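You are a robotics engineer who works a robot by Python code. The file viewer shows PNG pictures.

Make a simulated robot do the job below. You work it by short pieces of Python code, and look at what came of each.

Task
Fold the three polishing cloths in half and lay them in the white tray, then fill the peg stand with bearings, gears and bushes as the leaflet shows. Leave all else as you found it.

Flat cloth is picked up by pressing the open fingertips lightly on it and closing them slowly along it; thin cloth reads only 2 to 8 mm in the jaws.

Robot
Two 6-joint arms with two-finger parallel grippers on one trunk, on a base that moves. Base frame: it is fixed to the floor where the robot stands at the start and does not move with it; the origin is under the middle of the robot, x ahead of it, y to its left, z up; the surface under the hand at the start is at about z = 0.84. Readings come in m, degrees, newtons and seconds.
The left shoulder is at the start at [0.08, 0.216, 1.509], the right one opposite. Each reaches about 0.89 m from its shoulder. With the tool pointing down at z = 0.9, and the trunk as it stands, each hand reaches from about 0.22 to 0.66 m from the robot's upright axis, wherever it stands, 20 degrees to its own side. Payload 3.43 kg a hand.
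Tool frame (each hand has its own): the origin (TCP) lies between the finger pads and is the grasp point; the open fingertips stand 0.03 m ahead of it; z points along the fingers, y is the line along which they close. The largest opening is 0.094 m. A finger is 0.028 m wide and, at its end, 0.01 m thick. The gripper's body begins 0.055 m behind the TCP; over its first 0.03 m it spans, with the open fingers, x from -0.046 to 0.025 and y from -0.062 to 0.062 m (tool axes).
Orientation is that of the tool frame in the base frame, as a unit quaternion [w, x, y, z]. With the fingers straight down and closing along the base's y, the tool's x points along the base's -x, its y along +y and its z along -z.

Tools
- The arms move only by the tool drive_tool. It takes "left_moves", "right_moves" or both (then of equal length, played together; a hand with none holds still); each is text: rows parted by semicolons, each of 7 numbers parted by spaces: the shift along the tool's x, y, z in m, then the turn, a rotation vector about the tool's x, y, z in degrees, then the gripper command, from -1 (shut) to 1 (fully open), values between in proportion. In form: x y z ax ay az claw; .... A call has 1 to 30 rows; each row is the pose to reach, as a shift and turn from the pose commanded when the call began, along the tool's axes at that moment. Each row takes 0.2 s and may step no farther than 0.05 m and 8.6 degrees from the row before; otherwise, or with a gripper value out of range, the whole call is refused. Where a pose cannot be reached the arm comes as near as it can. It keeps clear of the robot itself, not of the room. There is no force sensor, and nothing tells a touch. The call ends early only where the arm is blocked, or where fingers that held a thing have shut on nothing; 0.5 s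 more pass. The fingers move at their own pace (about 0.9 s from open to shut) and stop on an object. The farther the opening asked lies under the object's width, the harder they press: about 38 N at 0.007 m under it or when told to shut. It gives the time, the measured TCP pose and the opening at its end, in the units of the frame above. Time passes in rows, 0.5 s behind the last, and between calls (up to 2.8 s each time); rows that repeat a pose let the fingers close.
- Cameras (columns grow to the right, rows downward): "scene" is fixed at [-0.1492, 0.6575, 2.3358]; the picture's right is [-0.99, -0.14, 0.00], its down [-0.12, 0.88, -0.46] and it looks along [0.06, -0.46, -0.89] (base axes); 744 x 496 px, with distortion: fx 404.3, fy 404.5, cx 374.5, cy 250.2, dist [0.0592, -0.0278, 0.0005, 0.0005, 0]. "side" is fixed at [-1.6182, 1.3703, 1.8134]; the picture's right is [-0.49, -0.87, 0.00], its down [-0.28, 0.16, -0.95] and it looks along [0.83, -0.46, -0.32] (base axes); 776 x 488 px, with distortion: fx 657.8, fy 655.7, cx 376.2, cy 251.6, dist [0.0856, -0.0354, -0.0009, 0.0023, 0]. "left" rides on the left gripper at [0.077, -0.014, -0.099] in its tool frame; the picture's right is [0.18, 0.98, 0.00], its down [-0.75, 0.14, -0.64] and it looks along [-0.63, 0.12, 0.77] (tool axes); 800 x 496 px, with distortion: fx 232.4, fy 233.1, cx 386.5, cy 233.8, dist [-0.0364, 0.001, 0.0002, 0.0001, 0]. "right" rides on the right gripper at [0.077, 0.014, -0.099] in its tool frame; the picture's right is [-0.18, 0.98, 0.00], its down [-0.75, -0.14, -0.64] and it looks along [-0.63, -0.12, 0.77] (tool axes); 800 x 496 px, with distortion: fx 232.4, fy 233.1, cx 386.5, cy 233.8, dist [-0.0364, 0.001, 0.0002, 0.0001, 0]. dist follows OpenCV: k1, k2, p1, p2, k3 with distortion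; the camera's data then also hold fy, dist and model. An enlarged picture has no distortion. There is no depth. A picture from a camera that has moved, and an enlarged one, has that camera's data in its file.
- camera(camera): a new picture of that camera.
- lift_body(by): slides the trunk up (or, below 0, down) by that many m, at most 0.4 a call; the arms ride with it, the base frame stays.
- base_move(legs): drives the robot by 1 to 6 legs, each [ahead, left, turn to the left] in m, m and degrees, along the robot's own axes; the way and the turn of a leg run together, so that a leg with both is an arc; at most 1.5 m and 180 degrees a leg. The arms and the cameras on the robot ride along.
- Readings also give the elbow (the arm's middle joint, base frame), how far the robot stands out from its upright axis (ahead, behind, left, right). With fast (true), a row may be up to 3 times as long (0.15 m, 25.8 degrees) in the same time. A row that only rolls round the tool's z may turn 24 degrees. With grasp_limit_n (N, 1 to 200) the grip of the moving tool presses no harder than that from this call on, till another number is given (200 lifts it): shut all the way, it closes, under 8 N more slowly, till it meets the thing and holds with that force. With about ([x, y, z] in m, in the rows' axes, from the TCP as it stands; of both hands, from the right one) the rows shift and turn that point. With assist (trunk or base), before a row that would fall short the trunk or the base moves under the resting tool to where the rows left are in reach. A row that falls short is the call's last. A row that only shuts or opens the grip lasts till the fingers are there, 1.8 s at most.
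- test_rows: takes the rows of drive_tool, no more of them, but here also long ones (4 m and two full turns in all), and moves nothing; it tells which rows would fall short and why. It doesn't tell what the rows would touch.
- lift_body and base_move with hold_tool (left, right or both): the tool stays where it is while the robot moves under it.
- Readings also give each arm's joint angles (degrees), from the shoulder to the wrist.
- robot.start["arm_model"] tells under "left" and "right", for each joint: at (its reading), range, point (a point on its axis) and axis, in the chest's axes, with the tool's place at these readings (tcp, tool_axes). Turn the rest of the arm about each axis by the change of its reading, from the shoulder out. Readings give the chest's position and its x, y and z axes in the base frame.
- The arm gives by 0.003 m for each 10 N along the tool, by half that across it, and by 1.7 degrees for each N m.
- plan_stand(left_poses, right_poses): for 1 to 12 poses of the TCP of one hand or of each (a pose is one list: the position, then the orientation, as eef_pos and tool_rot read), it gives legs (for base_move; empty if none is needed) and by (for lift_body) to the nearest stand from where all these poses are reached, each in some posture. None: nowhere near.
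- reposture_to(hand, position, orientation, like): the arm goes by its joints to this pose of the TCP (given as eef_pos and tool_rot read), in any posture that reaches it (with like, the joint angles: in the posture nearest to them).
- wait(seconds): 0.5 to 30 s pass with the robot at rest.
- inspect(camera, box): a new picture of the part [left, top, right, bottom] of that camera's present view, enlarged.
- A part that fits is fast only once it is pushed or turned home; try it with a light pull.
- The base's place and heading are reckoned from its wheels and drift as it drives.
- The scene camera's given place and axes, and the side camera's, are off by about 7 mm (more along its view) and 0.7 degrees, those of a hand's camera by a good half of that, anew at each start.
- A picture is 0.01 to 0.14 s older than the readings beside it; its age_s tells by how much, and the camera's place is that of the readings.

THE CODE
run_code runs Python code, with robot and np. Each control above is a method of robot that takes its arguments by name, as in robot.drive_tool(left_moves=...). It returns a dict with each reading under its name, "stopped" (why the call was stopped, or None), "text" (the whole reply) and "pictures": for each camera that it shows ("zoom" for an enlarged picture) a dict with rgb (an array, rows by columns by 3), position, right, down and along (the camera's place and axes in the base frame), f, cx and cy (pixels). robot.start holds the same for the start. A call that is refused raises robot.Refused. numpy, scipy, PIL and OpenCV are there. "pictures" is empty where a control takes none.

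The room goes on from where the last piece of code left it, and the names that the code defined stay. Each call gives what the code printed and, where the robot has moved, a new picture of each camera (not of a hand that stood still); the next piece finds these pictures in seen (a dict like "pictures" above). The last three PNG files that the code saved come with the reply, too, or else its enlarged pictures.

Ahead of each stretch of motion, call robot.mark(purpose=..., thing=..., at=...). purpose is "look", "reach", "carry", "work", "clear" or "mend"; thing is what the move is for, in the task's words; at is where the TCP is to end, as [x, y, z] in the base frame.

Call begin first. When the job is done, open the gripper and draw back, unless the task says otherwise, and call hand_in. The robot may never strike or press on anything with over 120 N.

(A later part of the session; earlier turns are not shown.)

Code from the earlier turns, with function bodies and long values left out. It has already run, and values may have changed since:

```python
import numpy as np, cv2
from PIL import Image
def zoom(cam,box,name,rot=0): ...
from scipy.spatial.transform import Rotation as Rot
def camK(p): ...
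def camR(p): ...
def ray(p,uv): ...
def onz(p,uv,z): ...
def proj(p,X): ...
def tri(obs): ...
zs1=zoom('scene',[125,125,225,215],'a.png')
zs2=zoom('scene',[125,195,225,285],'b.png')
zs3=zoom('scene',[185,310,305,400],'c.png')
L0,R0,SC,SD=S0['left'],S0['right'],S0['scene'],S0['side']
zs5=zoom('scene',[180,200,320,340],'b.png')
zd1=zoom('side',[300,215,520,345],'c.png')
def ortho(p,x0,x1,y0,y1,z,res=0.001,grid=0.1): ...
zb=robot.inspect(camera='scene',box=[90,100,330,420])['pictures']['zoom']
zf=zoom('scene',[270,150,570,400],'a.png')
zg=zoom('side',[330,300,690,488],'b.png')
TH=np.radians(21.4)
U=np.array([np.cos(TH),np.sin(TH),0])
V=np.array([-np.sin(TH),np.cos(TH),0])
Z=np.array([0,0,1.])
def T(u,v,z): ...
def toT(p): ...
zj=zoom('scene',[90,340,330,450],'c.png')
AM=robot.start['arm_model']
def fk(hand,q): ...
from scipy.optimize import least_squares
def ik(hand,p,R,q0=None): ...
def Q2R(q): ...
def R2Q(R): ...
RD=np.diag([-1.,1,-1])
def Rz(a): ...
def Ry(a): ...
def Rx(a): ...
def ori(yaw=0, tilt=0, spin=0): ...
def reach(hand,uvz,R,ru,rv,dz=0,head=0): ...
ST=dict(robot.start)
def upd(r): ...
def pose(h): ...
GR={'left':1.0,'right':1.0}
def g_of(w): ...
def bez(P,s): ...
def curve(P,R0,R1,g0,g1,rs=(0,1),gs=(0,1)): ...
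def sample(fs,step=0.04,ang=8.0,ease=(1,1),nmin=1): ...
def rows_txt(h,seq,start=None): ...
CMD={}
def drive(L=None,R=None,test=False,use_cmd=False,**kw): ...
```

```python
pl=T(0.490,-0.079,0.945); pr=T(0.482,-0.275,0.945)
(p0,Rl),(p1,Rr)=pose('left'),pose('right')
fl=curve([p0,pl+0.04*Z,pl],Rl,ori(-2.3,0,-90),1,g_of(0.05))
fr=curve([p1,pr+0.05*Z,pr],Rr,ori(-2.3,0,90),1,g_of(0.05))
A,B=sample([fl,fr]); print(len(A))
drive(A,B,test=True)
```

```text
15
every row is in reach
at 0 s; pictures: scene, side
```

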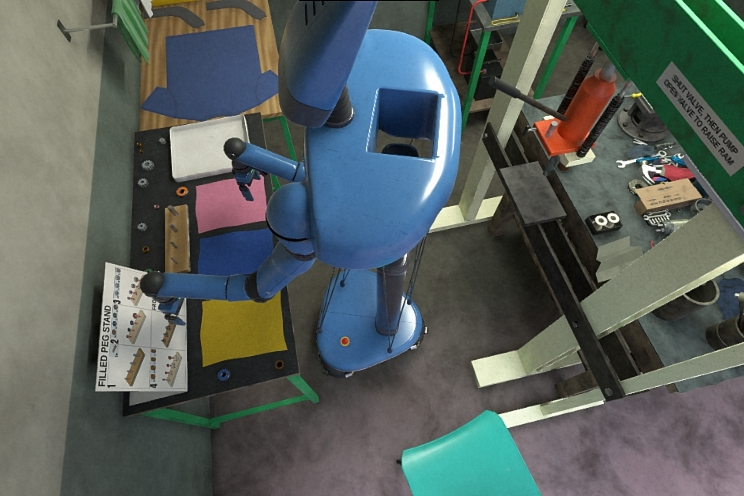

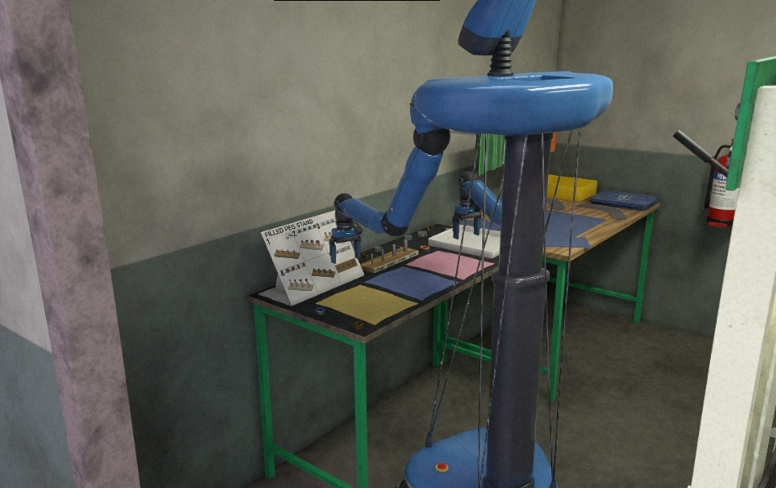

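```python
import time,pickle
def shot(cam,uv=None,half=(66,41),box=None,tag=None):
    W,H={'left':(800,496),'right':(800,496),'scene':(744,496),'side':(776,488)}[cam]
    if box is None:
        x=np.clip(uv[0],half[0],W-half[0]); y=np.clip(uv[1],half[1],H-half[1])
        box=[int(round(x-half[0])),int(round(y-half[1])),int(round(x+half[0])),int(round(y+half[1]))]
    p=dict(robot.inspect(camera=cam,box=box)['pictures']['zoom'])
    p['cam']=cam; p['t']=ST['t']; p['base']=BASEID[0]
    if cam in('left','right'): p['tool']=pose(cam); p['w']=ST[cam+'_width']
    return p
BASEID=[0]
def cmask(rgb,col):
    a=cv2.GaussianBlur(rgb,(0,0),1.0).astype(float); r,g,b=a[...,0],a[...,1],a[...,2]
    if col=='y': s=(r+g)/2-b
    if col=='b': s=b-(r+g)/2
    if col=='p': s=r-g*0.8
    return s
def corner(p,uv,col,rad=60):
    # sub-pixel cloth corner near uv in a zoom picture: two line fits on the outline
    s=cmask(p['rgb'],col); H,W=s.shape
    x0,y0=max(0,int(uv[0]-rad*1.6)),max(0,int(uv[1]-rad*1.6)); sub=s[y0:int(uv[1]+rad*1.6),x0:int(uv[0]+rad*1.6)]
    th=(np.percentile(sub,97)+np.percentile(sub,20))/2
    m=(sub>th).astype(np.uint8); m=cv2.morphologyEx(m,cv2.MORPH_OPEN,np.ones((2,2),np.uint8)) if False else m
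    cs,_=cv2.findContours(m,cv2.RETR_EXTERNAL,cv2.CHAIN_APPROX_NONE)
    c=max(cs,key=cv2.contourArea)[:,0,:].astype(float)+[x0,y0]
    n=len(c); k=20
    a=np.roll(c,k,0)-c; b=np.roll(c,-k,0)-c
    cs_=(a*b).sum(1)/np.linalg.norm(a,axis=1)/np.linalg.norm(b,axis=1)
    cs_[np.linalg.norm(c-uv,axis=1)>rad]=-2
    i=int(np.argmax(cs_))
    Ls=[]
    for sg in(1,-1):
        q=c[[(i+sg*j)%n for j in range(5,28)]]; mu=q.mean(0); d=np.linalg.svd(q-mu)[2][0]; Ls.append((mu,d))
    t=np.linalg.solve(np.c_[Ls[0][1],-Ls[1][1]],Ls[1][0]-Ls[0][0])
    return Ls[0][0]+t[0]*Ls[0][1]
def sheet(items,name,sz=160,cols=6,crop=80):
    tiles=[]
    for lab,p,uv in items:
        M=np.array([[sz/(2*crop),0,sz/2-uv[0]*sz/(2*crop)],[0,sz/(2*crop),sz/2-uv[1]*sz/(2*crop)]])
        t=cv2.warpAffine(p['rgb'],M,(sz,sz)); cv2.drawMarker(t,(sz//2,sz//2),(255,0,0),cv2.MARKER_CROSS,12,1); cv2.putText(t,lab,(2,12),0,0.4,(255,255,255),1); tiles.append(t)
    while len(tiles)%cols: tiles.append(np.zeros((sz,sz,3),np.uint8))
    Image.fromarray(np.vstack([np.hstack(tiles[i:i+cols]) for i in range(0,len(tiles),cols)])).save(name)
OBS=[]  # (name, picture, uv)
def obs_corner(cam,full,name,uv0,half=(66,41)):
    p=shot(cam,uv0,half)
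    g=proj(p,np.array(full['position'])+ray(full,uv0)[0])
    uv=corner(p,g,name[0],40)
    return (name,p,uv)
t0=time.time()
new=[]
for n,uv in [('yFL',(560,105)),('yFR',(319,142)),('bFL',(292,155)),('bFR',(111,187)),('pFL',(98,194))]: new.append(obs_corner('left',L0,n,uv))
for n,uv in [('pFL',(485,256)),('pNL',(412,86)),('pNR',(263,191)),('bNR',(444,62)),('bFL',(668,185)),('yFR',(697,169))]: new.append(obs_corner('right',R0,n,uv))
for n,zp,uv in [('yFL',zs3,(141,313)),('yNL',zs3,(604,224)),('bFR',zs2,(505,242)),('pFL',zs2,(498,212)),('pFR',zs1,(484,338)),('yFR',zs5,(203,361))]:
    new.append(obs_corner('scene',SC,n,proj(SC,onz(zp,uv,0.84)),(62,41)))
for n,uv in [('bNL',(430,316)),('bFL',(227,251)),('bFR',(365,196)),('yFL',(54,328)),('yFR',(214,261)),('yNR',(418,326)),('yNL',(265,403)),('pFL',(373,189)),('pFR',(491,140)),('pNR',(686,185)),('pNL',(581,242))]:
    new.append(obs_corner('side',SD,n,proj(SD,onz(zd1,uv,0.84)),(64,41)))
print(time.time()-t0)
sheet([(n+p['cam'],p,uv) for n,p,uv in new],'a.png',cols=7)
```

```text
24.695666313171387
at 0 s; pictures: a.png
```

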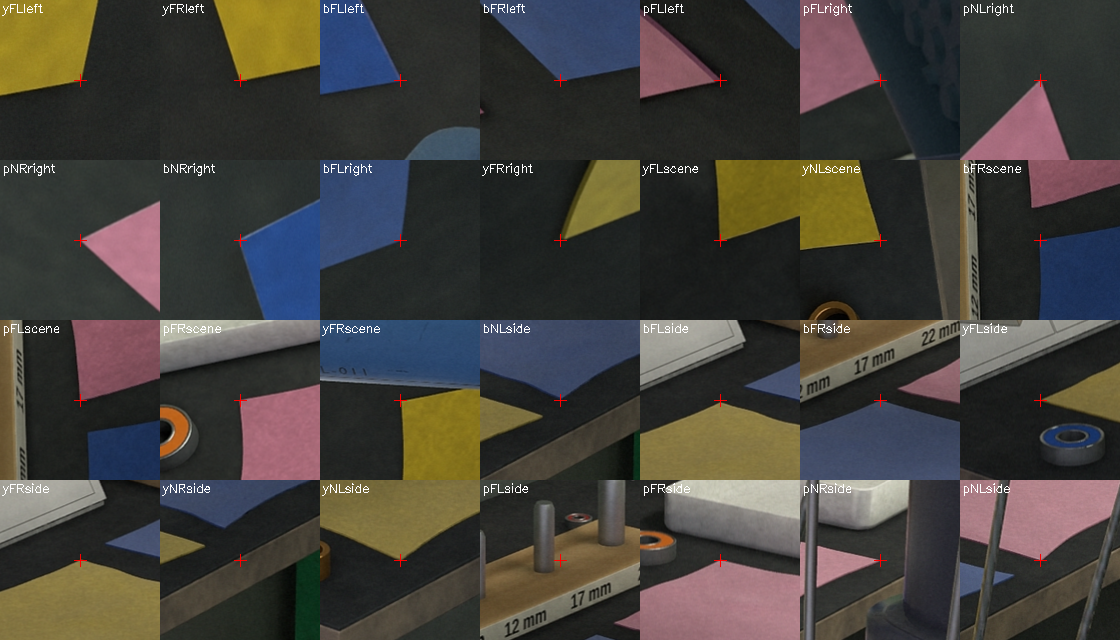

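```python
OBS+=[o for o in new if (o[0],o[1]['cam']) not in [('bFL','side'),('yNR','side'),('pFL','side')]]
robot.mark(purpose='reach',thing='blue polishing cloth',at=[float(x) for x in T(0.490,-0.079,0.87)])
r=drive(A,B)
print(r['pictures'].keys())
```

```text
left T [ 0.4897 -0.079   0.9452] err mm [-0.3 -0.   0.2] ang 0.26 w 0.0511 q [-15.3, 10.2, 0.0, 85.0, 0.0, -95.5, -55.6]
right T [ 0.4817 -0.2751  0.9451] err mm [-0.3 -0.1  0.1] ang 0.27 w 0.0511 q [-16.2, 21.9, 0.0, 68.4, -0.2, -90.0, -92.8]
t 3.5 stopped None chest z 1.5084
dict_keys([])
at 4 s; pictures: scene, right, left, side
```

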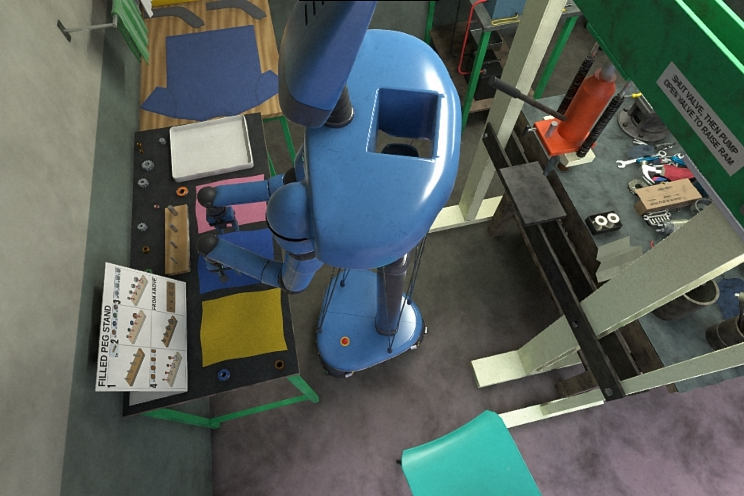

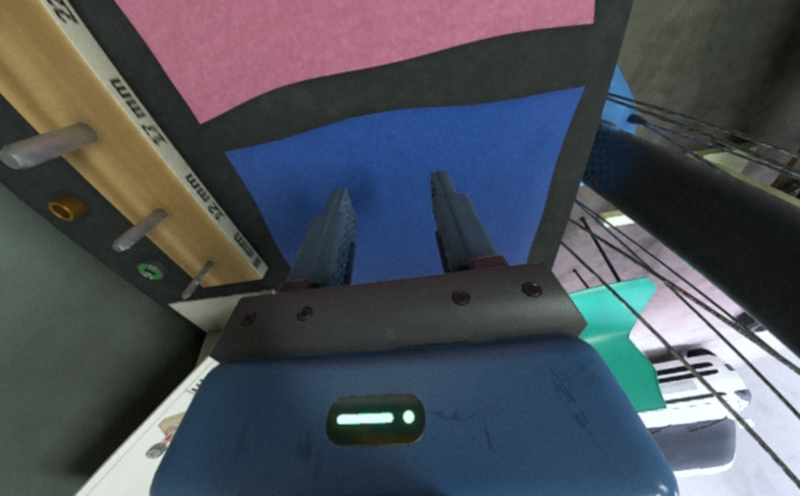

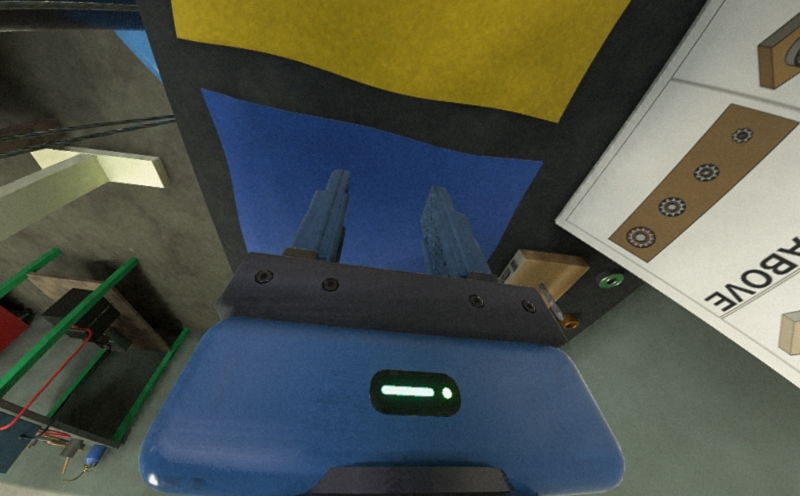

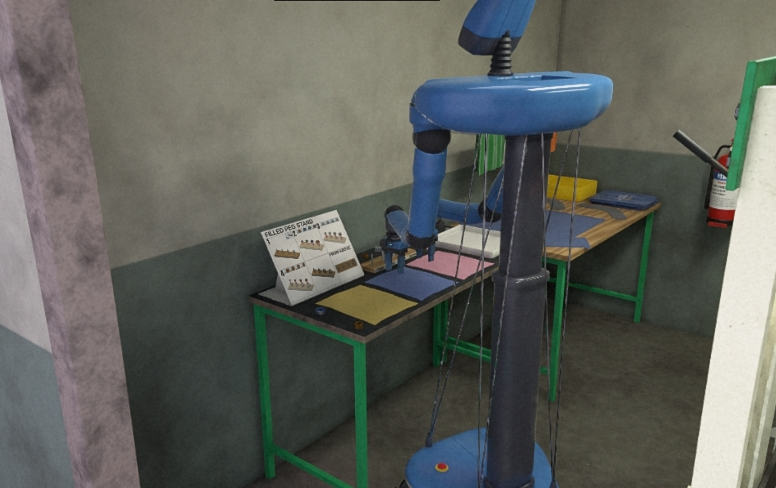

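```python
L1,R1=seen['left'],seen['right']
for h,p in (('left',L1),('right',R1)):
    tp,tR=pose(h); print(h,(tR.T@(p['position']-tp)).round(4),(camR(p)@tR).round(4))
for h,p in (('left',L0),('right',R0)):
    tp,tR=np.array(robot.start[h+'_eef_pos']),Q2R(robot.start[h+'_tool_rot']); print(h,(tR.T@(p['position']-tp)).round(4),(camR(p)@tR).round(4))
new=[]
for n,uv in [('yNR',(178,38)),('yFR',(558,122)),('bNL',(201,88)),('bFL',(543,161))]: new.append(obs_corner('left',L1,n,uv))
for n,uv in [('pFL',(199,124)),('pNL',(594,23)),('bFR',(225,152)),('bNR',(585,86))]: new.append(obs_corner('right',R1,n,uv))
for n,uv in [('yNR',(279,289)),('bFL',(200,294))]: new.append(obs_corner('scene',SC,n,uv,(62,41)))
sheet([(n+p['cam'],p,uv) for n,p,uv in new],'a.png',cols=5)
for n,p,uv in new: print(n,p['cam'],toT(onz(p,uv,0.842)).round(4))
```

```text
left [ 0.0778 -0.0136 -0.1006] [[ 1.837e-01  9.829e-01 -3.000e-04]
 [-7.542e-01  1.407e-01 -6.414e-01]
 [-6.305e-01  1.181e-01  7.672e-01]]
right [ 0.0767  0.0132 -0.0996] [[-0.1839  0.9829  0.0023]
 [-0.7525 -0.1393 -0.6436]
 [-0.6324 -0.1201  0.7653]]
left [ 0.0768 -0.0137 -0.1006] [[ 1.838e-01  9.830e-01 -4.000e-04]
 [-7.528e-01  1.405e-01 -6.431e-01]
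 [-6.321e-01  1.186e-01  7.658e-01]]
right [ 0.0763  0.0154 -0.0995] [[-0.1836  0.983  -0.0018]
 [-0.7526 -0.1417 -0.6431]
 [-0.6324 -0.1167  0.7658]]
yNR left [ 0.3334 -0.0147  0.842 ]
yFR left [ 0.6275 -0.029   0.842 ]
bNL left [ 0.3402 -0.0454  0.842 ]
bFL left [ 0.6349 -0.0623  0.842 ]
pFL right [ 0.6299 -0.3373  0.842 ]
pNL right [ 0.3279 -0.3339  0.842 ]
bFR right [ 0.6252 -0.3109  0.842 ]
bNR right [ 0.3236 -0.2946  0.842 ]
yNR scene [ 0.3224 -0.0088  0.842 ]
bFL scene [ 0.6299 -0.0573  0.842 ]
at 4 s; pictures: a.png
```

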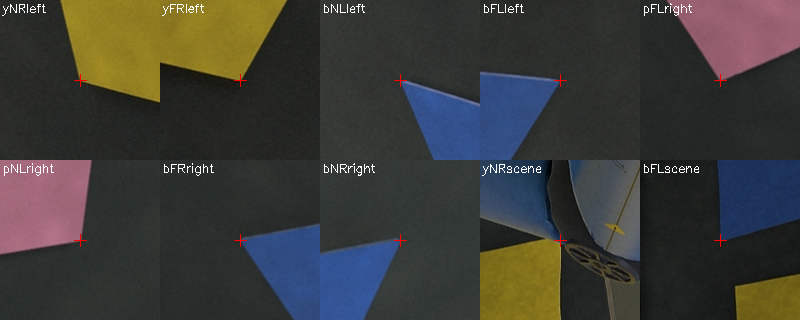

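```python
OBS+=[o for o in new if (o[0],o[1]['cam'])!=('yNR','scene')]
def orth(M): u,_,vt=np.linalg.svd(M); return u@vt
NOM={'left':(np.array([0.077,-0.014,-0.0995]),orth(np.array([[0.1837,0.983,0],[-0.7532,0.1406,-0.6426],[-0.6316,0.1181,0.7662]]))),
     'right':(np.array([0.077,0.014,-0.0995]),orth(np.array([[-0.1837,0.983,0],[-0.7532,-0.1406,-0.6426],[-0.6316,-0.1181,0.7662]]))),
     'scene':(np.array(SC['position']),orth(camR(SC))),'side':(np.array(SD['position']),orth(camR(SD)))}
CAL={c:np.zeros(6) for c in NOM}
def fix(p,cal=None,bo=None):
    cal=CAL if cal is None else cal
    c=p['cam']; o,Rc=NOM[c]; x=cal[c]
    o=o+x[:3]; Rc=Rc@Rot.from_rotvec(x[3:]).as_matrix().T
    if c in('left','right'):
        tp,tR=p['tool']; o=tp+tR@o; Rc=Rc@tR.T
    if bo is not None:
        Rb=Rz(np.degrees(bo[2])); o=Rb@o+np.array([bo[0],bo[1],0]); Rc=Rc@Rb.T
    q=dict(p); q['position']=o; q['right'],q['down'],q['along']=Rc
    return q
def tag(p,cam):
    p=dict(p); p['cam']=cam; p['base']=BASEID[0]; p['t']=ST['t']
    if cam in('left','right'): p['tool']=pose(cam); p['w']=ST[cam+'_width']
    return p
def nrm(p,uv):
    v=camR(p)@ray(p,uv)[0]; return v/np.linalg.norm(v)
def BA1():
    names=sorted({o[0] for o in OBS}); cams=list(NOM)
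    P0={n:next(onz(fix(o[1]),o[2],0.842) for o in OBS if o[0]==n) for n in names}
    dirs=[nrm(o[1],o[2]) for o in OBS]
    def unpack(x):
        return {c:x[6*i:6*i+6] for i,c in enumerate(cams)},{n:x[25+3*i:28+3*i] for i,n in enumerate(names)},x[24]
    def f(x,show=False):
        cal,P,zc=unpack(x); r=[]
        for (n,p,uv),d in zip(OBS,dirs):
            q=fix(p,cal); w=camR(q)@(P[n]-q['position']); D=np.linalg.norm(w)
            e=np.cross(w/D,d)*D; sg=0.0005+0.0012*D if p['cam'] in('left','right') else 0.0012
            if show: print(n,p['cam'],p['t'],round(np.linalg.norm(e)*1000,1),end=' | ')
            r+=list(e/sg)
        for c in cams:
            k=1 if c in('scene','side') else 0.55
            r+=list(cal[c][:3]/(0.007*k))+list(cal[c][3:]/np.radians(0.7*k))
        r+=[(P[n][2]-zc)/0.0005 for n in names]; r.append((zc-0.842)/0.005)
        return np.array(r)
    x0=np.r_[np.concatenate([CAL[c] for c in cams]),0.842,np.concatenate([P0[n] for n in names])]
    s=least_squares(f,x0,loss='soft_l1',x_scale=0.001); f(s.x,True)
    cov=np.linalg.inv(s.jac.T@s.jac); sd=np.sqrt(np.diag(cov))
    cal,P,zc=unpack(s.x); print('\nzc',zc,sd[24])
    for i,c in enumerate(cams): print(c,(cal[c][:3]*1000).round(1),np.degrees(cal[c][3:]).round(2),'sd',(sd[6*i:6*i+3]*1000).round(1))
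    return cal,P,zc
cal,PT,zc=BA1(); CAL.update(cal)
for n in PT: print(n,toT(PT[n]).round(4))
```

```text
yFL left 0.0 0.2 | yFR left 0.0 0.2 | bFL left 0.0 0.1 | bFR left 0.0 0.2 | pFL left 0.0 0.4 | pFL right 0.0 6.6 | pNL right 0.0 0.7 | pNR right 0.0 0.2 | bNR right 0.0 0.5 | bFL right 0.0 0.3 | yFR right 0.0 0.1 | yFL scene 0.0 0.7 | yNL scene 0.0 0.2 | bFR scene 0.0 0.3 | pFL scene 0.0 0.4 | pFR scene 0.0 0.2 | yFR scene 0.0 0.7 | bNL side 0.0 0.7 | bFR side 0.0 0.1 | yFL side 0.0 0.3 | yFR side 0.0 0.1 | yNL side 0.0 0.2 | pFR side 0.0 0.6 | pNR side 0.0 0.5 | pNL side 0.0 0.4 | yNR left 3.5 0.0 | yFR left 3.5 0.1 | bNL left 3.5 0.1 | bFL left 3.5 0.1 | pFL right 3.5 1.0 | pNL right 3.5 0.5 | bFR right 3.5 0.1 | bNR right 3.5 0.4 | bFL scene 3.5 0.4 | 
zc 0.8397385983527496 0.002882916131269613
left [ 2.5 -1.4 -3.1] [-0.07  0.1  -0.23] sd [1.6 1.5 2.9]
right [ 1.  -1.9  1.4] [0.08 0.45 0.09] sd [1.9 1.3 2.8]
scene [0.8 0.  0.8] [ 0.09 -0.23 -0.15] sd [6.3 5.7 6. ]
side [ 0.7 -0.7 -0.6] [ 0.33 -0.51 -0.14] sd [6.2 5.3 5.6]
bFL [ 0.6369 -0.0611  0.8398]
bFR [ 0.6263 -0.3141  0.8397]
bNL [ 0.336  -0.045   0.8396]
bNR [ 0.3244 -0.2971  0.8398]
pFL [ 0.6309 -0.3416  0.8398]
pFR [ 0.6306 -0.5929  0.8397]
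pNL [ 0.3278 -0.3364  0.8397]
pNR [ 0.3273 -0.5881  0.8398]
yFL [0.637  0.2246 0.8397]
yFR [ 0.6295 -0.0273  0.8397]
yNL [0.3352 0.2375 0.8398]
yNR [ 0.3291 -0.0138  0.8397]
at 4 s; pictures: none, as the robot has not moved
```

```python
OBS=[o for o in OBS if not(o[0]=='pFL' and o[1]['cam']=='right' and o[1]['t']==0)]
cal,PT,zc=BA1(); CAL.update(cal)
def orthoT(p,u0,u1,v0,v1,z,res=0.001,grid=0.05,marks=()):
    us=np.arange(u1,u0,-res); vs=np.arange(v1,v0,-res)
    A_,B_=np.meshgrid(us,vs,indexing='ij')
    P=A_.reshape(-1,1)*U+B_.reshape(-1,1)*V+z*Z
    uv=proj(p,P).reshape(A_.shape+(2,)).astype(np.float32)
    D=(P-np.array(p['position'])); front=((D@np.array(p['along']))/np.linalg.norm(D,axis=1)>0.42).reshape(A_.shape)
    im=cv2.remap(p['rgb'],uv[...,0],uv[...,1],cv2.INTER_CUBIC); im[~front]=0
    im=np.ascontiguousarray(im)
    if grid:
        ov=im.copy()
        for x in np.arange(np.ceil(u0/grid)*grid,u1,grid):
            r=int(round((u1-x)/res)); cv2.line(ov,(0,r),(im.shape[1],r),(255,255,255),1); cv2.putText(im,'%.2f'%x,(2,r-2),0,0.4,(255,255,0),1); cv2.putText(ov,'%.2f'%x,(2,r-2),0,0.4,(255,255,0),1)
        for y in np.arange(np.ceil(v0/grid)*grid,v1,grid):
            c=int(round((v1-y)/res)); cv2.line(ov,(c,0),(c,im.shape[0]),(255,255,255),1); cv2.putText(im,'%.2f'%y,(c+2,12),0,0.4,(255,255,0),1); cv2.putText(ov,'%.2f'%y,(c+2,12),0,0.4,(255,255,0),1)
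        im=cv2.addWeighted(im,0.65,ov,0.35,0)
    for m in marks: cv2.drawMarker(im,(int(round((v1-m[1])/res)),int(round((u1-m[0])/res))),(255,0,0),cv2.MARKER_CROSS,10,1)
    return im
a=orthoT(fix(tag(L1,'left')),0.3,0.68,-0.2,0.02,0.84,0.0007)
b=orthoT(fix(tag(R1,'right')),0.3,0.68,-0.38,-0.16,0.84,0.0007)
Image.fromarray(np.hstack([a,b])).save('a.png')
zt=shot('scene',box=[120,100,320,400]); ZT0=zt
Image.fromarray(orthoT(fix(zt),0.25,0.95,-1.02,0.38,0.84,0.0012)).save('b.png')
sc0=tag(SC,'scene'); Image.fromarray(orthoT(fix(dict(zb,cam='scene')),0.25,0.95,-1.02,0.38,0.84,0.0012)).save('c.png')
```

```text
yFL left 0.0 0.2 | yFR left 0.0 0.3 | bFL left 0.0 0.2 | bFR left 0.0 0.2 | pFL left 0.0 0.4 | pNL right 0.0 0.4 | pNR right 0.0 0.1 | bNR right 0.0 0.3 | bFL right 0.0 0.1 | yFR right 0.0 0.2 | yFL scene 0.0 0.6 | yNL scene 0.0 0.2 | bFR scene 0.0 0.4 | pFL scene 0.0 0.2 | pFR scene 0.0 0.1 | yFR scene 0.0 0.5 | bNL side 0.0 0.7 | bFR side 0.0 0.2 | yFL side 0.0 0.3 | yFR side 0.0 0.1 | yNL side 0.0 0.3 | pFR side 0.0 0.3 | pNR side 0.0 0.3 | pNL side 0.0 0.4 | yNR left 3.5 0.0 | yFR left 3.5 0.1 | bNL left 3.5 0.1 | bFL left 3.5 0.2 | pFL right 3.5 0.3 | pNL right 3.5 0.3 | bFR right 3.5 0.1 | bNR right 3.5 0.3 | bFL scene 3.5 0.1 | 
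zc 0.8400969563070575 0.002906031427804566
left [ 2.6 -1.6 -3.3] [-0.14  0.1  -0.27] sd [1.6 1.6 2.9]
right [ 1.8 -1.9  1.6] [ 0.16  0.1  -0.03] sd [1.6 1.2 2.8]
scene [ 1.6 -1.   0.1] [ 0.12 -0.22 -0.13] sd [6.4 5.8 6. ]
side [ 1.6 -1.5  0. ] [ 0.3  -0.48 -0.11] sd [6.3 5.4 5.6]
at 4 s; pictures: a.png, b.png, c.png
```

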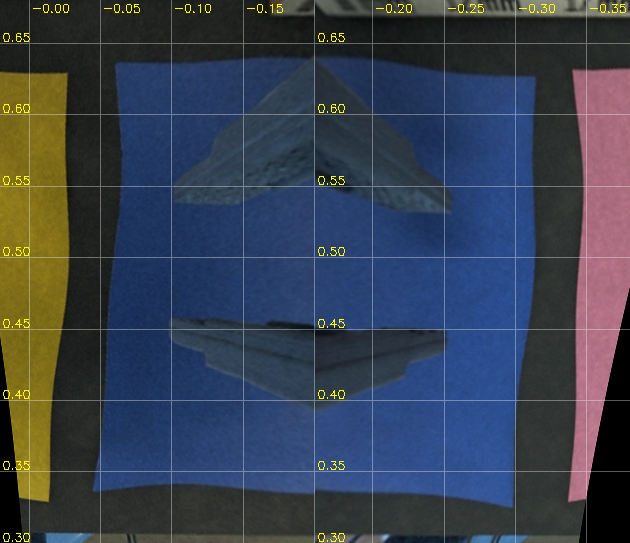

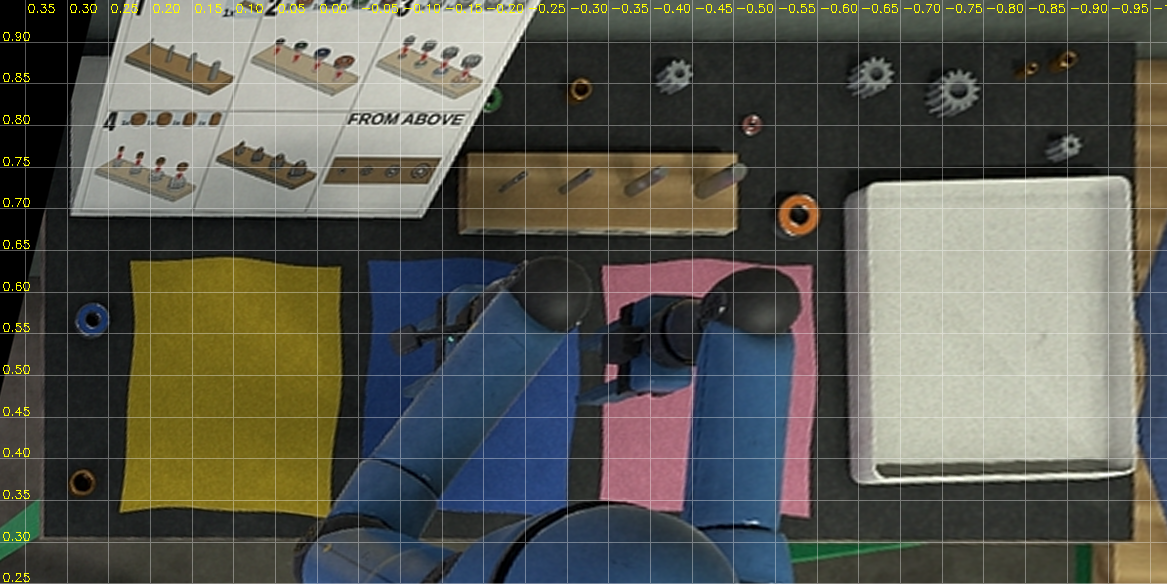

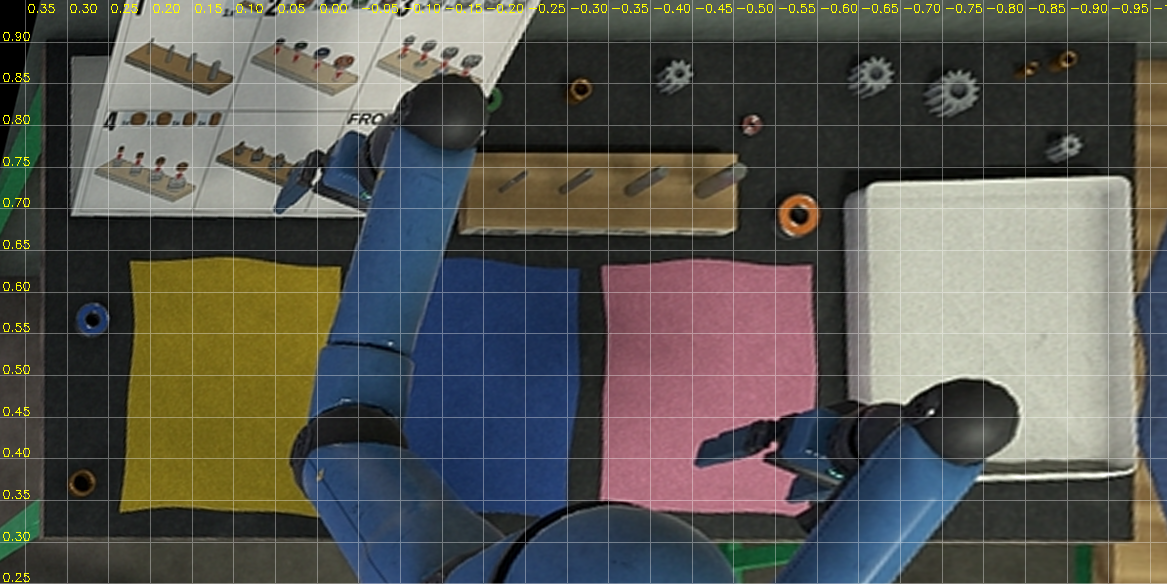

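```python
pl=T(0.4875,-0.085,0.868); pr=T(0.478,-0.284,0.868)
RL,RR=ori(-2.7,0,-90),ori(-2.7,0,90)
g=g_of(0.05)
def down_seq(h,p,R,g,hs=(0.05,0.025,0.01,0.003,0)):
    p0,R0=pose(h); H=p0[2]-p[2]; out=[]
    for x in hs:
        a=min(1,(H-x)/max(H-0.012,1e-3)); q=p0+(p-p0)*a; q[2]=p[2]+x
        out.append((q,R0@Rot.from_rotvec(Rot.from_matrix(R0.T@R).as_rotvec()*a).as_matrix(),g))
    return out
r=drive(down_seq('left',pl,RL,g),down_seq('right',pr,RR,g))
```

```text
left T [ 0.4879 -0.0853  0.8713] err mm [ 0.4 -0.3  3.3] ang 0.23 w 0.0497 q [-16.0, 12.5, 0.0, 68.3, 0.1, -80.7, -55.3]
right T [ 0.4791 -0.2832  0.8718] err mm [1.1 0.8 3.8] ang 0.35 w 0.0493 q [-15.1, 26.0, 0.0, 48.1, -0.2, -74.0, -93.8]
t 5.5 stopped None chest z 1.5085
at 5 s; pictures: scene, right, left, side
```

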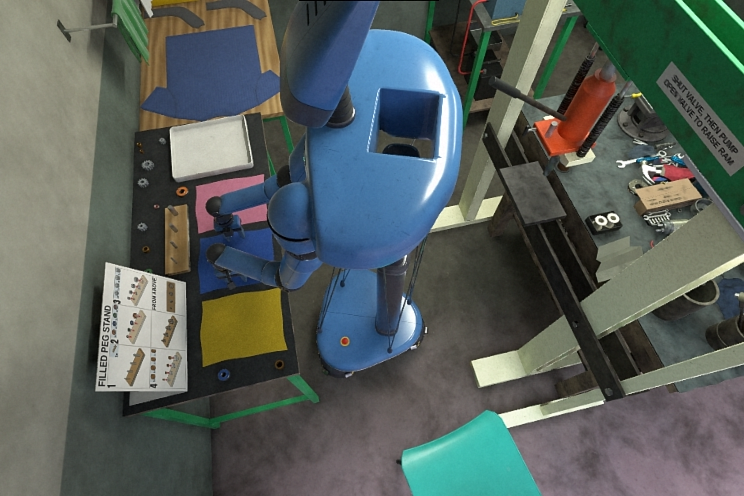

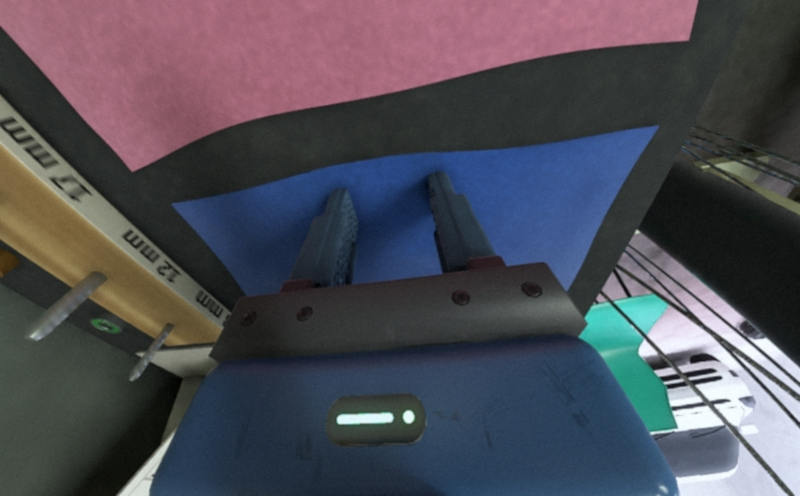

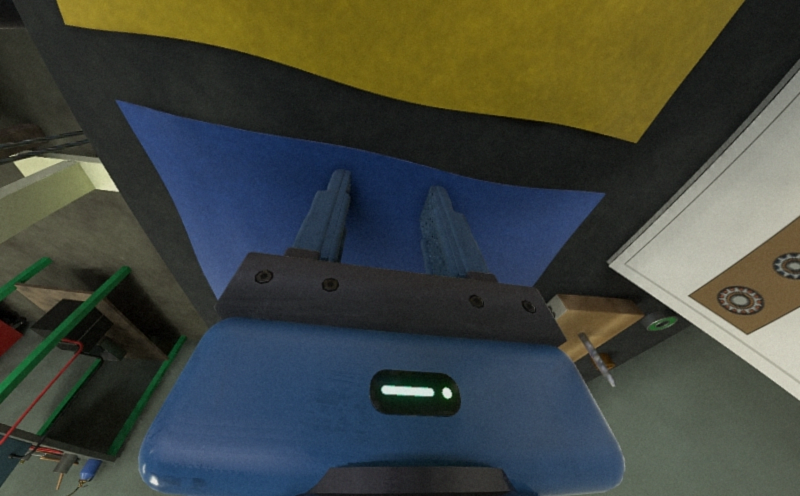

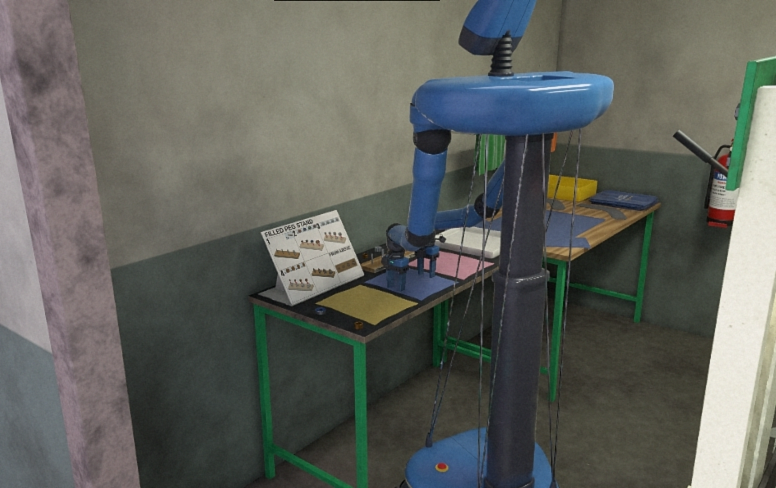

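```python
robot.mark(purpose='work',thing='blue polishing cloth',at=[float(x) for x in T(0.4875,-0.085,0.871)])
ws=[0.043,0.036,0.029,0.022,0.015,0.0,0.0]
pl=T(0.4875,-0.085,0.8692); pr=T(0.478,-0.284,0.8695)
r=drive([(pl,RL,g_of(w)) for w in ws],[(pr,RR,g_of(w)) for w in ws],use_cmd=True)
```

```text
left T [ 0.4877 -0.0858  0.8713] err mm [ 0.2 -0.8  2.1] ang 0.36 w 0.0024 q [-16.2, 12.4, 0.0, 68.6, -0.1, -80.7, -55.1]
right T [ 0.4782 -0.2835  0.8719] err mm [0.2 0.5 2.4] ang 0.16 w 0.0024 q [-15.0, 25.6, 0.0, 48.7, 0.1, -74.4, -93.7]
t 9.0 stopped None chest z 1.5084
at 9 s; pictures: scene, right, left, side
```

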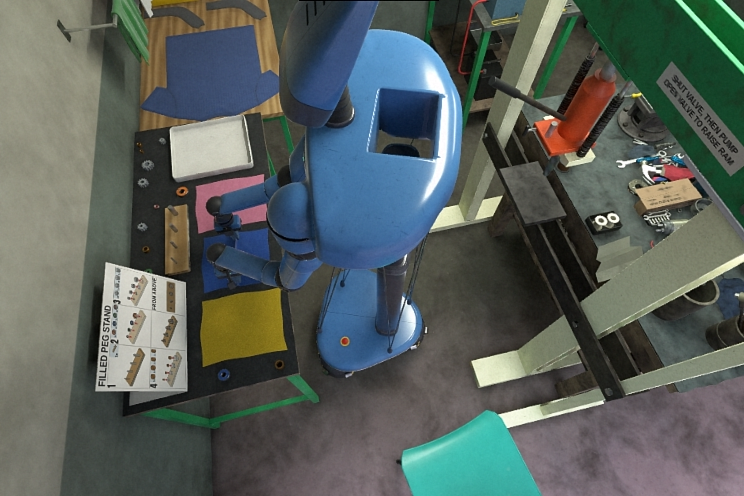

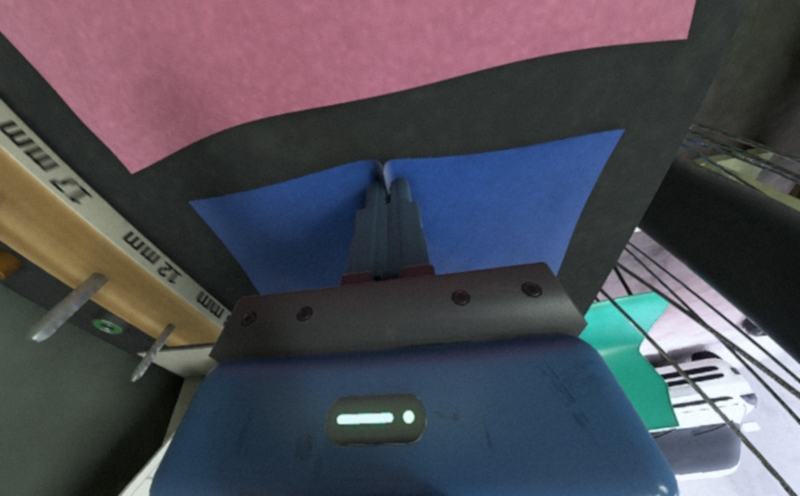

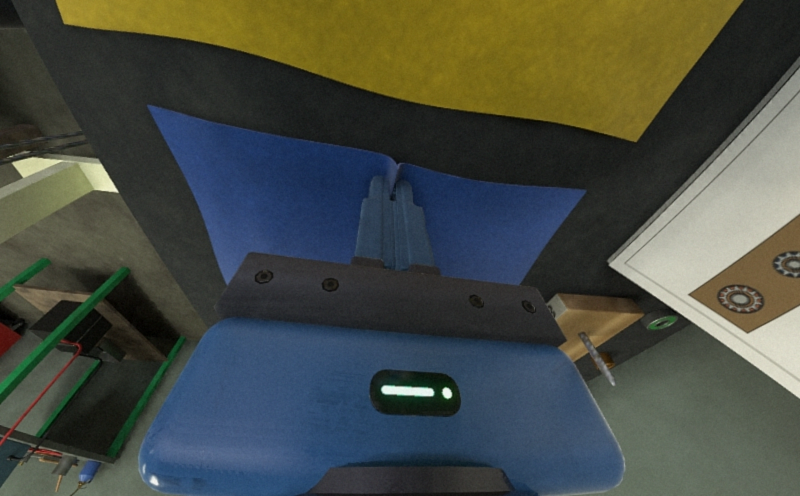

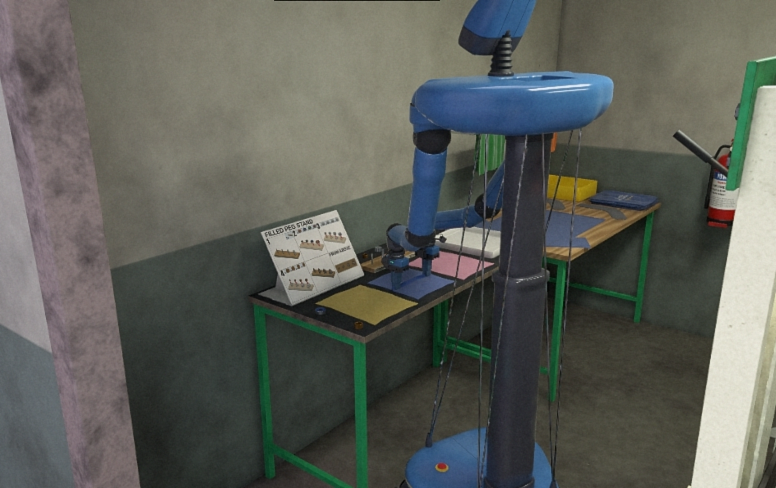

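```python
L2,R2=tag(seen['left'],'left'),tag(seen['right'],'right')
for n,p,uv in [('bNL',L2,(148,105)),('bFL',L2,(586,190)),('bFR',R2,(189,201)),('bNR',R2,(625,129))]:
    X=onz(fix(p),uv,0.8412); print(n,toT(X).round(4),(toT(X-PT[n])*1000).round(1))
for n,p,uv in [('yNR',L2,(66,26)),('yFR',L2,(637,142)),('pFL',R2,(134,173)),('pNL',R2,(687,39))]:
    X=onz(fix(p),uv,0.8412); print(n,toT(X).round(4),(toT(X-PT[n])*1000).round(1))
a=shot('left',(392,185)); Image.fromarray(a['rgb']).save('a.png')
```

```text
bNL [ 0.3559 -0.0451  0.8412] [19.5 -0.1  1.2]
bFL [ 0.6185 -0.0604  0.8412] [-18.5   0.5   1.1]
bFR [ 0.6088 -0.3142  0.8412] [-17.7  -0.9   1.1]
bNR [ 0.3449 -0.2996  0.8412] [19.8 -2.2  1. ]
yNR [ 0.3315 -0.0136  0.8412] [2.  0.1 1.1]
yFR [ 0.6283 -0.0265  0.8412] [-1.3  0.5  1.1]
pFL [ 0.6285 -0.34    0.8412] [-2.3  0.   1. ]
pNL [ 0.3303 -0.3371  0.8412] [ 1.8 -0.5  1.1]
at 9 s; pictures: a.png
```

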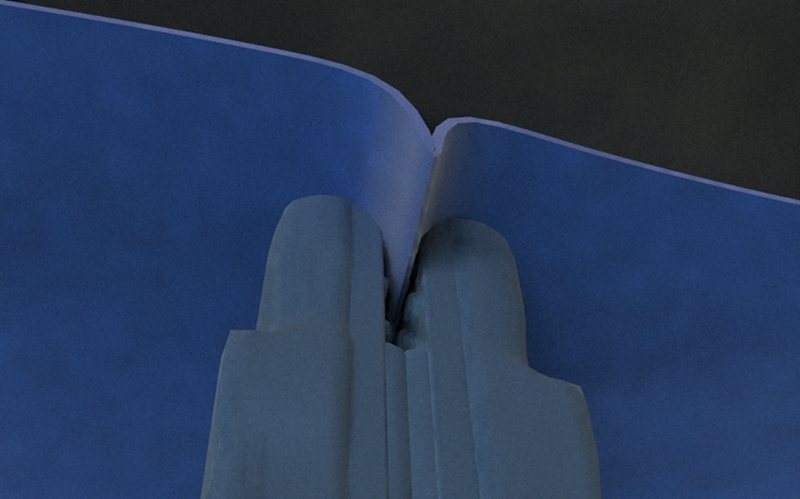

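```python
def pair_curve(P,yaw0,yaw1,tilt0,tilt1,d,g,rs=(0,1),ts=(0,1),tip=0.0):
    # P: Bezier points of the pair's centre (at 'tip' ahead of the TCP); yaw in table frame
    def mk(sg):
        def f(s):
            a=np.clip((s-rs[0])/(rs[1]-rs[0]),0,1); b=np.clip((s-ts[0])/(ts[1]-ts[0]),0,1)
            a=a*a*(3-2*a)
            yaw=yaw0+(yaw1-yaw0)*a; R=ori(yaw,tilt0+(tilt1-tilt0)*b,-90*sg)
            return bez(P,s)+sg*d/2*(Rz(yaw)@V)-tip*R[:,2],R,g
        return f
    return [mk(1),mk(-1)]
zt2=fix(ZT0)
c0=(pl+pr)/2; DD=np.linalg.norm((pl-pr)[:2]); print(DD)
c1=np.array([0.60,-0.175,1.06])
fs=pair_curve([c0,c0+0.13*Z,c0+0.19*Z,c1],-2.7,-21.4,0,10,DD,-1,rs=(0.35,1),ts=(0.4,1))
A,B=sample(fs,step=0.03); print(len(A))
r=drive(A,B,test=True,use_cmd=True)
if 'every row' in r['text']:
    robot.mark(purpose='work',thing='blue polishing cloth',at=[float(x) for x in A[-1][0]])
    r=drive(A,B,use_cmd=True)
    a=shot('side',box=[330,190,520,320]); Image.fromarray(a['rgb']).save('a.png')
```

```text
0.1992266297461261
13
every row is in reach
left T [ 0.5302 -0.2888  1.0616] err mm [-0.9  0.4  1.6] ang 0.29 w 0.0024 q [-31.0, 36.4, 0.0, 64.8, -5.1, -92.3, -59.7]
right T [ 0.4594 -0.4746  1.0596] err mm [ 1.  -0.  -0.4] ang 0.22 w 0.0024 q [6.9, 23.3, 0.0, 86.2, 1.1, -99.8, -96.6]
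t 12.2 stopped None chest z 1.5084
at 12 s; pictures: scene, right, left, side, a.png
```

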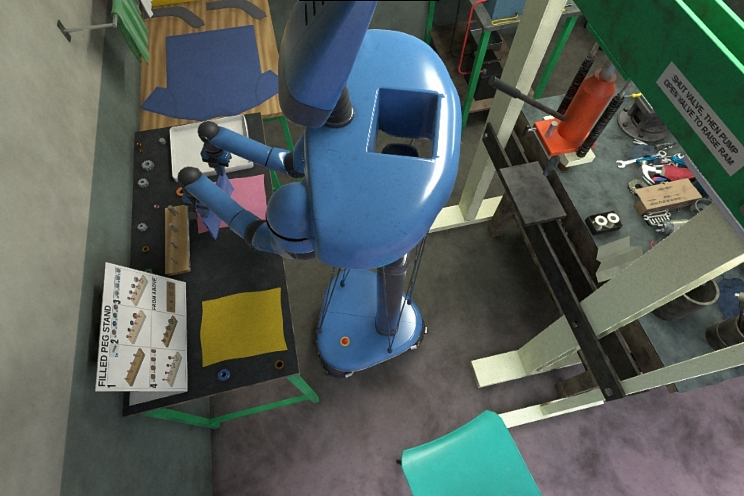

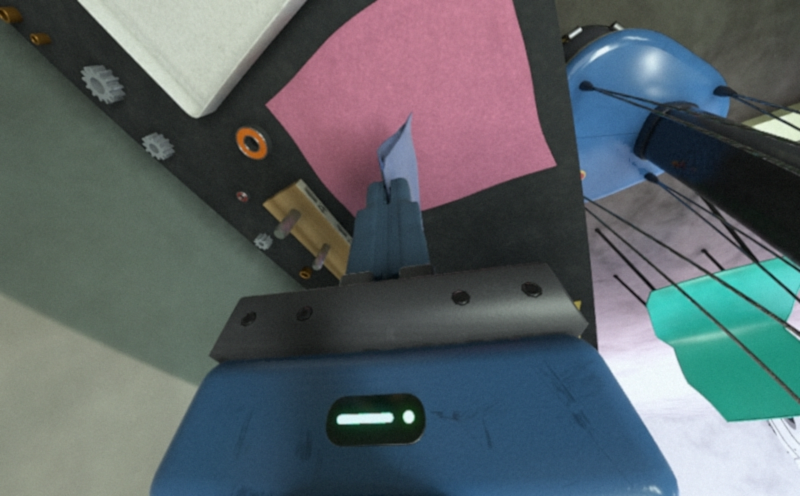

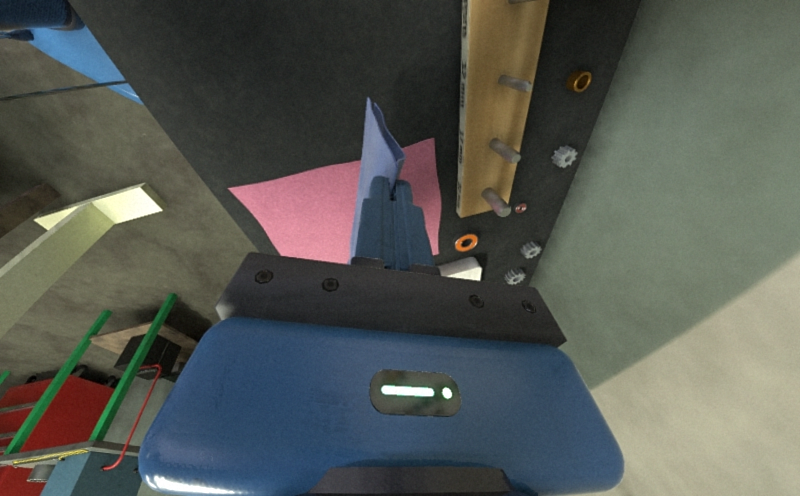

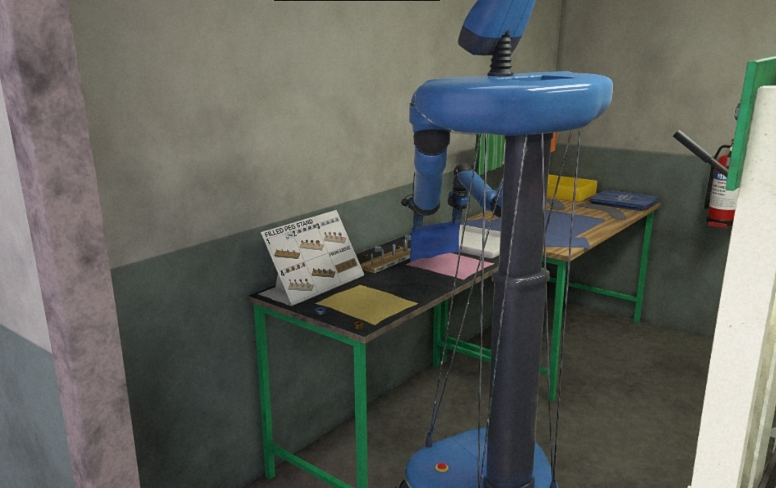

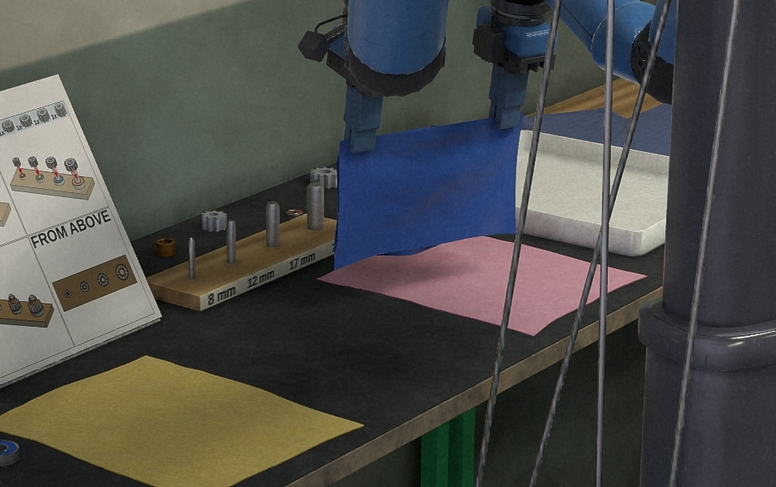

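```python
L3,R3=tag(seen['left'],'left'),tag(seen['right'],'right')
new=[]
for n,uv in [('pNL',(229,188)),('pFL',(434,139))]: new.append(obs_corner('left',L3,n,uv))
for n,uv in [('pFR',(265,105)),('pNL',(557,165))]: new.append(obs_corner('right',R3,n,uv))
for n,p,uv in new: print(n,p['cam'],(toT(onz(fix(p),uv,zc)-PT[n])*1000).round(1))
OBS+=new
Z3={}
Z3['L_pegs1']=shot('left',box=[450,0,610,110]); Z3['L_pegs2']=shot('left',box=[440,120,600,230]); Z3['L_3']=shot('left',box=[430,200,570,295])
Z3['R_1']=shot('right',box=[0,0,190,118]); Z3['R_2']=shot('right',box=[130,100,290,205]); Z3['R_3']=shot('right',box=[220,180,360,285])
Z3['S_tray']=shot('scene',box=[160,105,270,190]); Z3['D_pegs']=shot('side',box=[345,215,474,296])
Image.fromarray(np.vstack([Z3['L_pegs1']['rgb'],Z3['L_pegs2']['rgb']])).save('a.png')
Image.fromarray(np.vstack([Z3['R_1']['rgb'],Z3['R_2']['rgb']])).save('b.png')
Image.fromarray(Z3['D_pegs']['rgb']).save('c.png')
```

```text
pNL left [-1.  -1.1  0. ]
pFL left [ 0.1 -2.2 -0.1]
pFR right [ 1.2 -0.3  0. ]
pNL right [ 0.1 -0.4  0. ]
at 13 s; pictures: a.png, b.png, c.png
```

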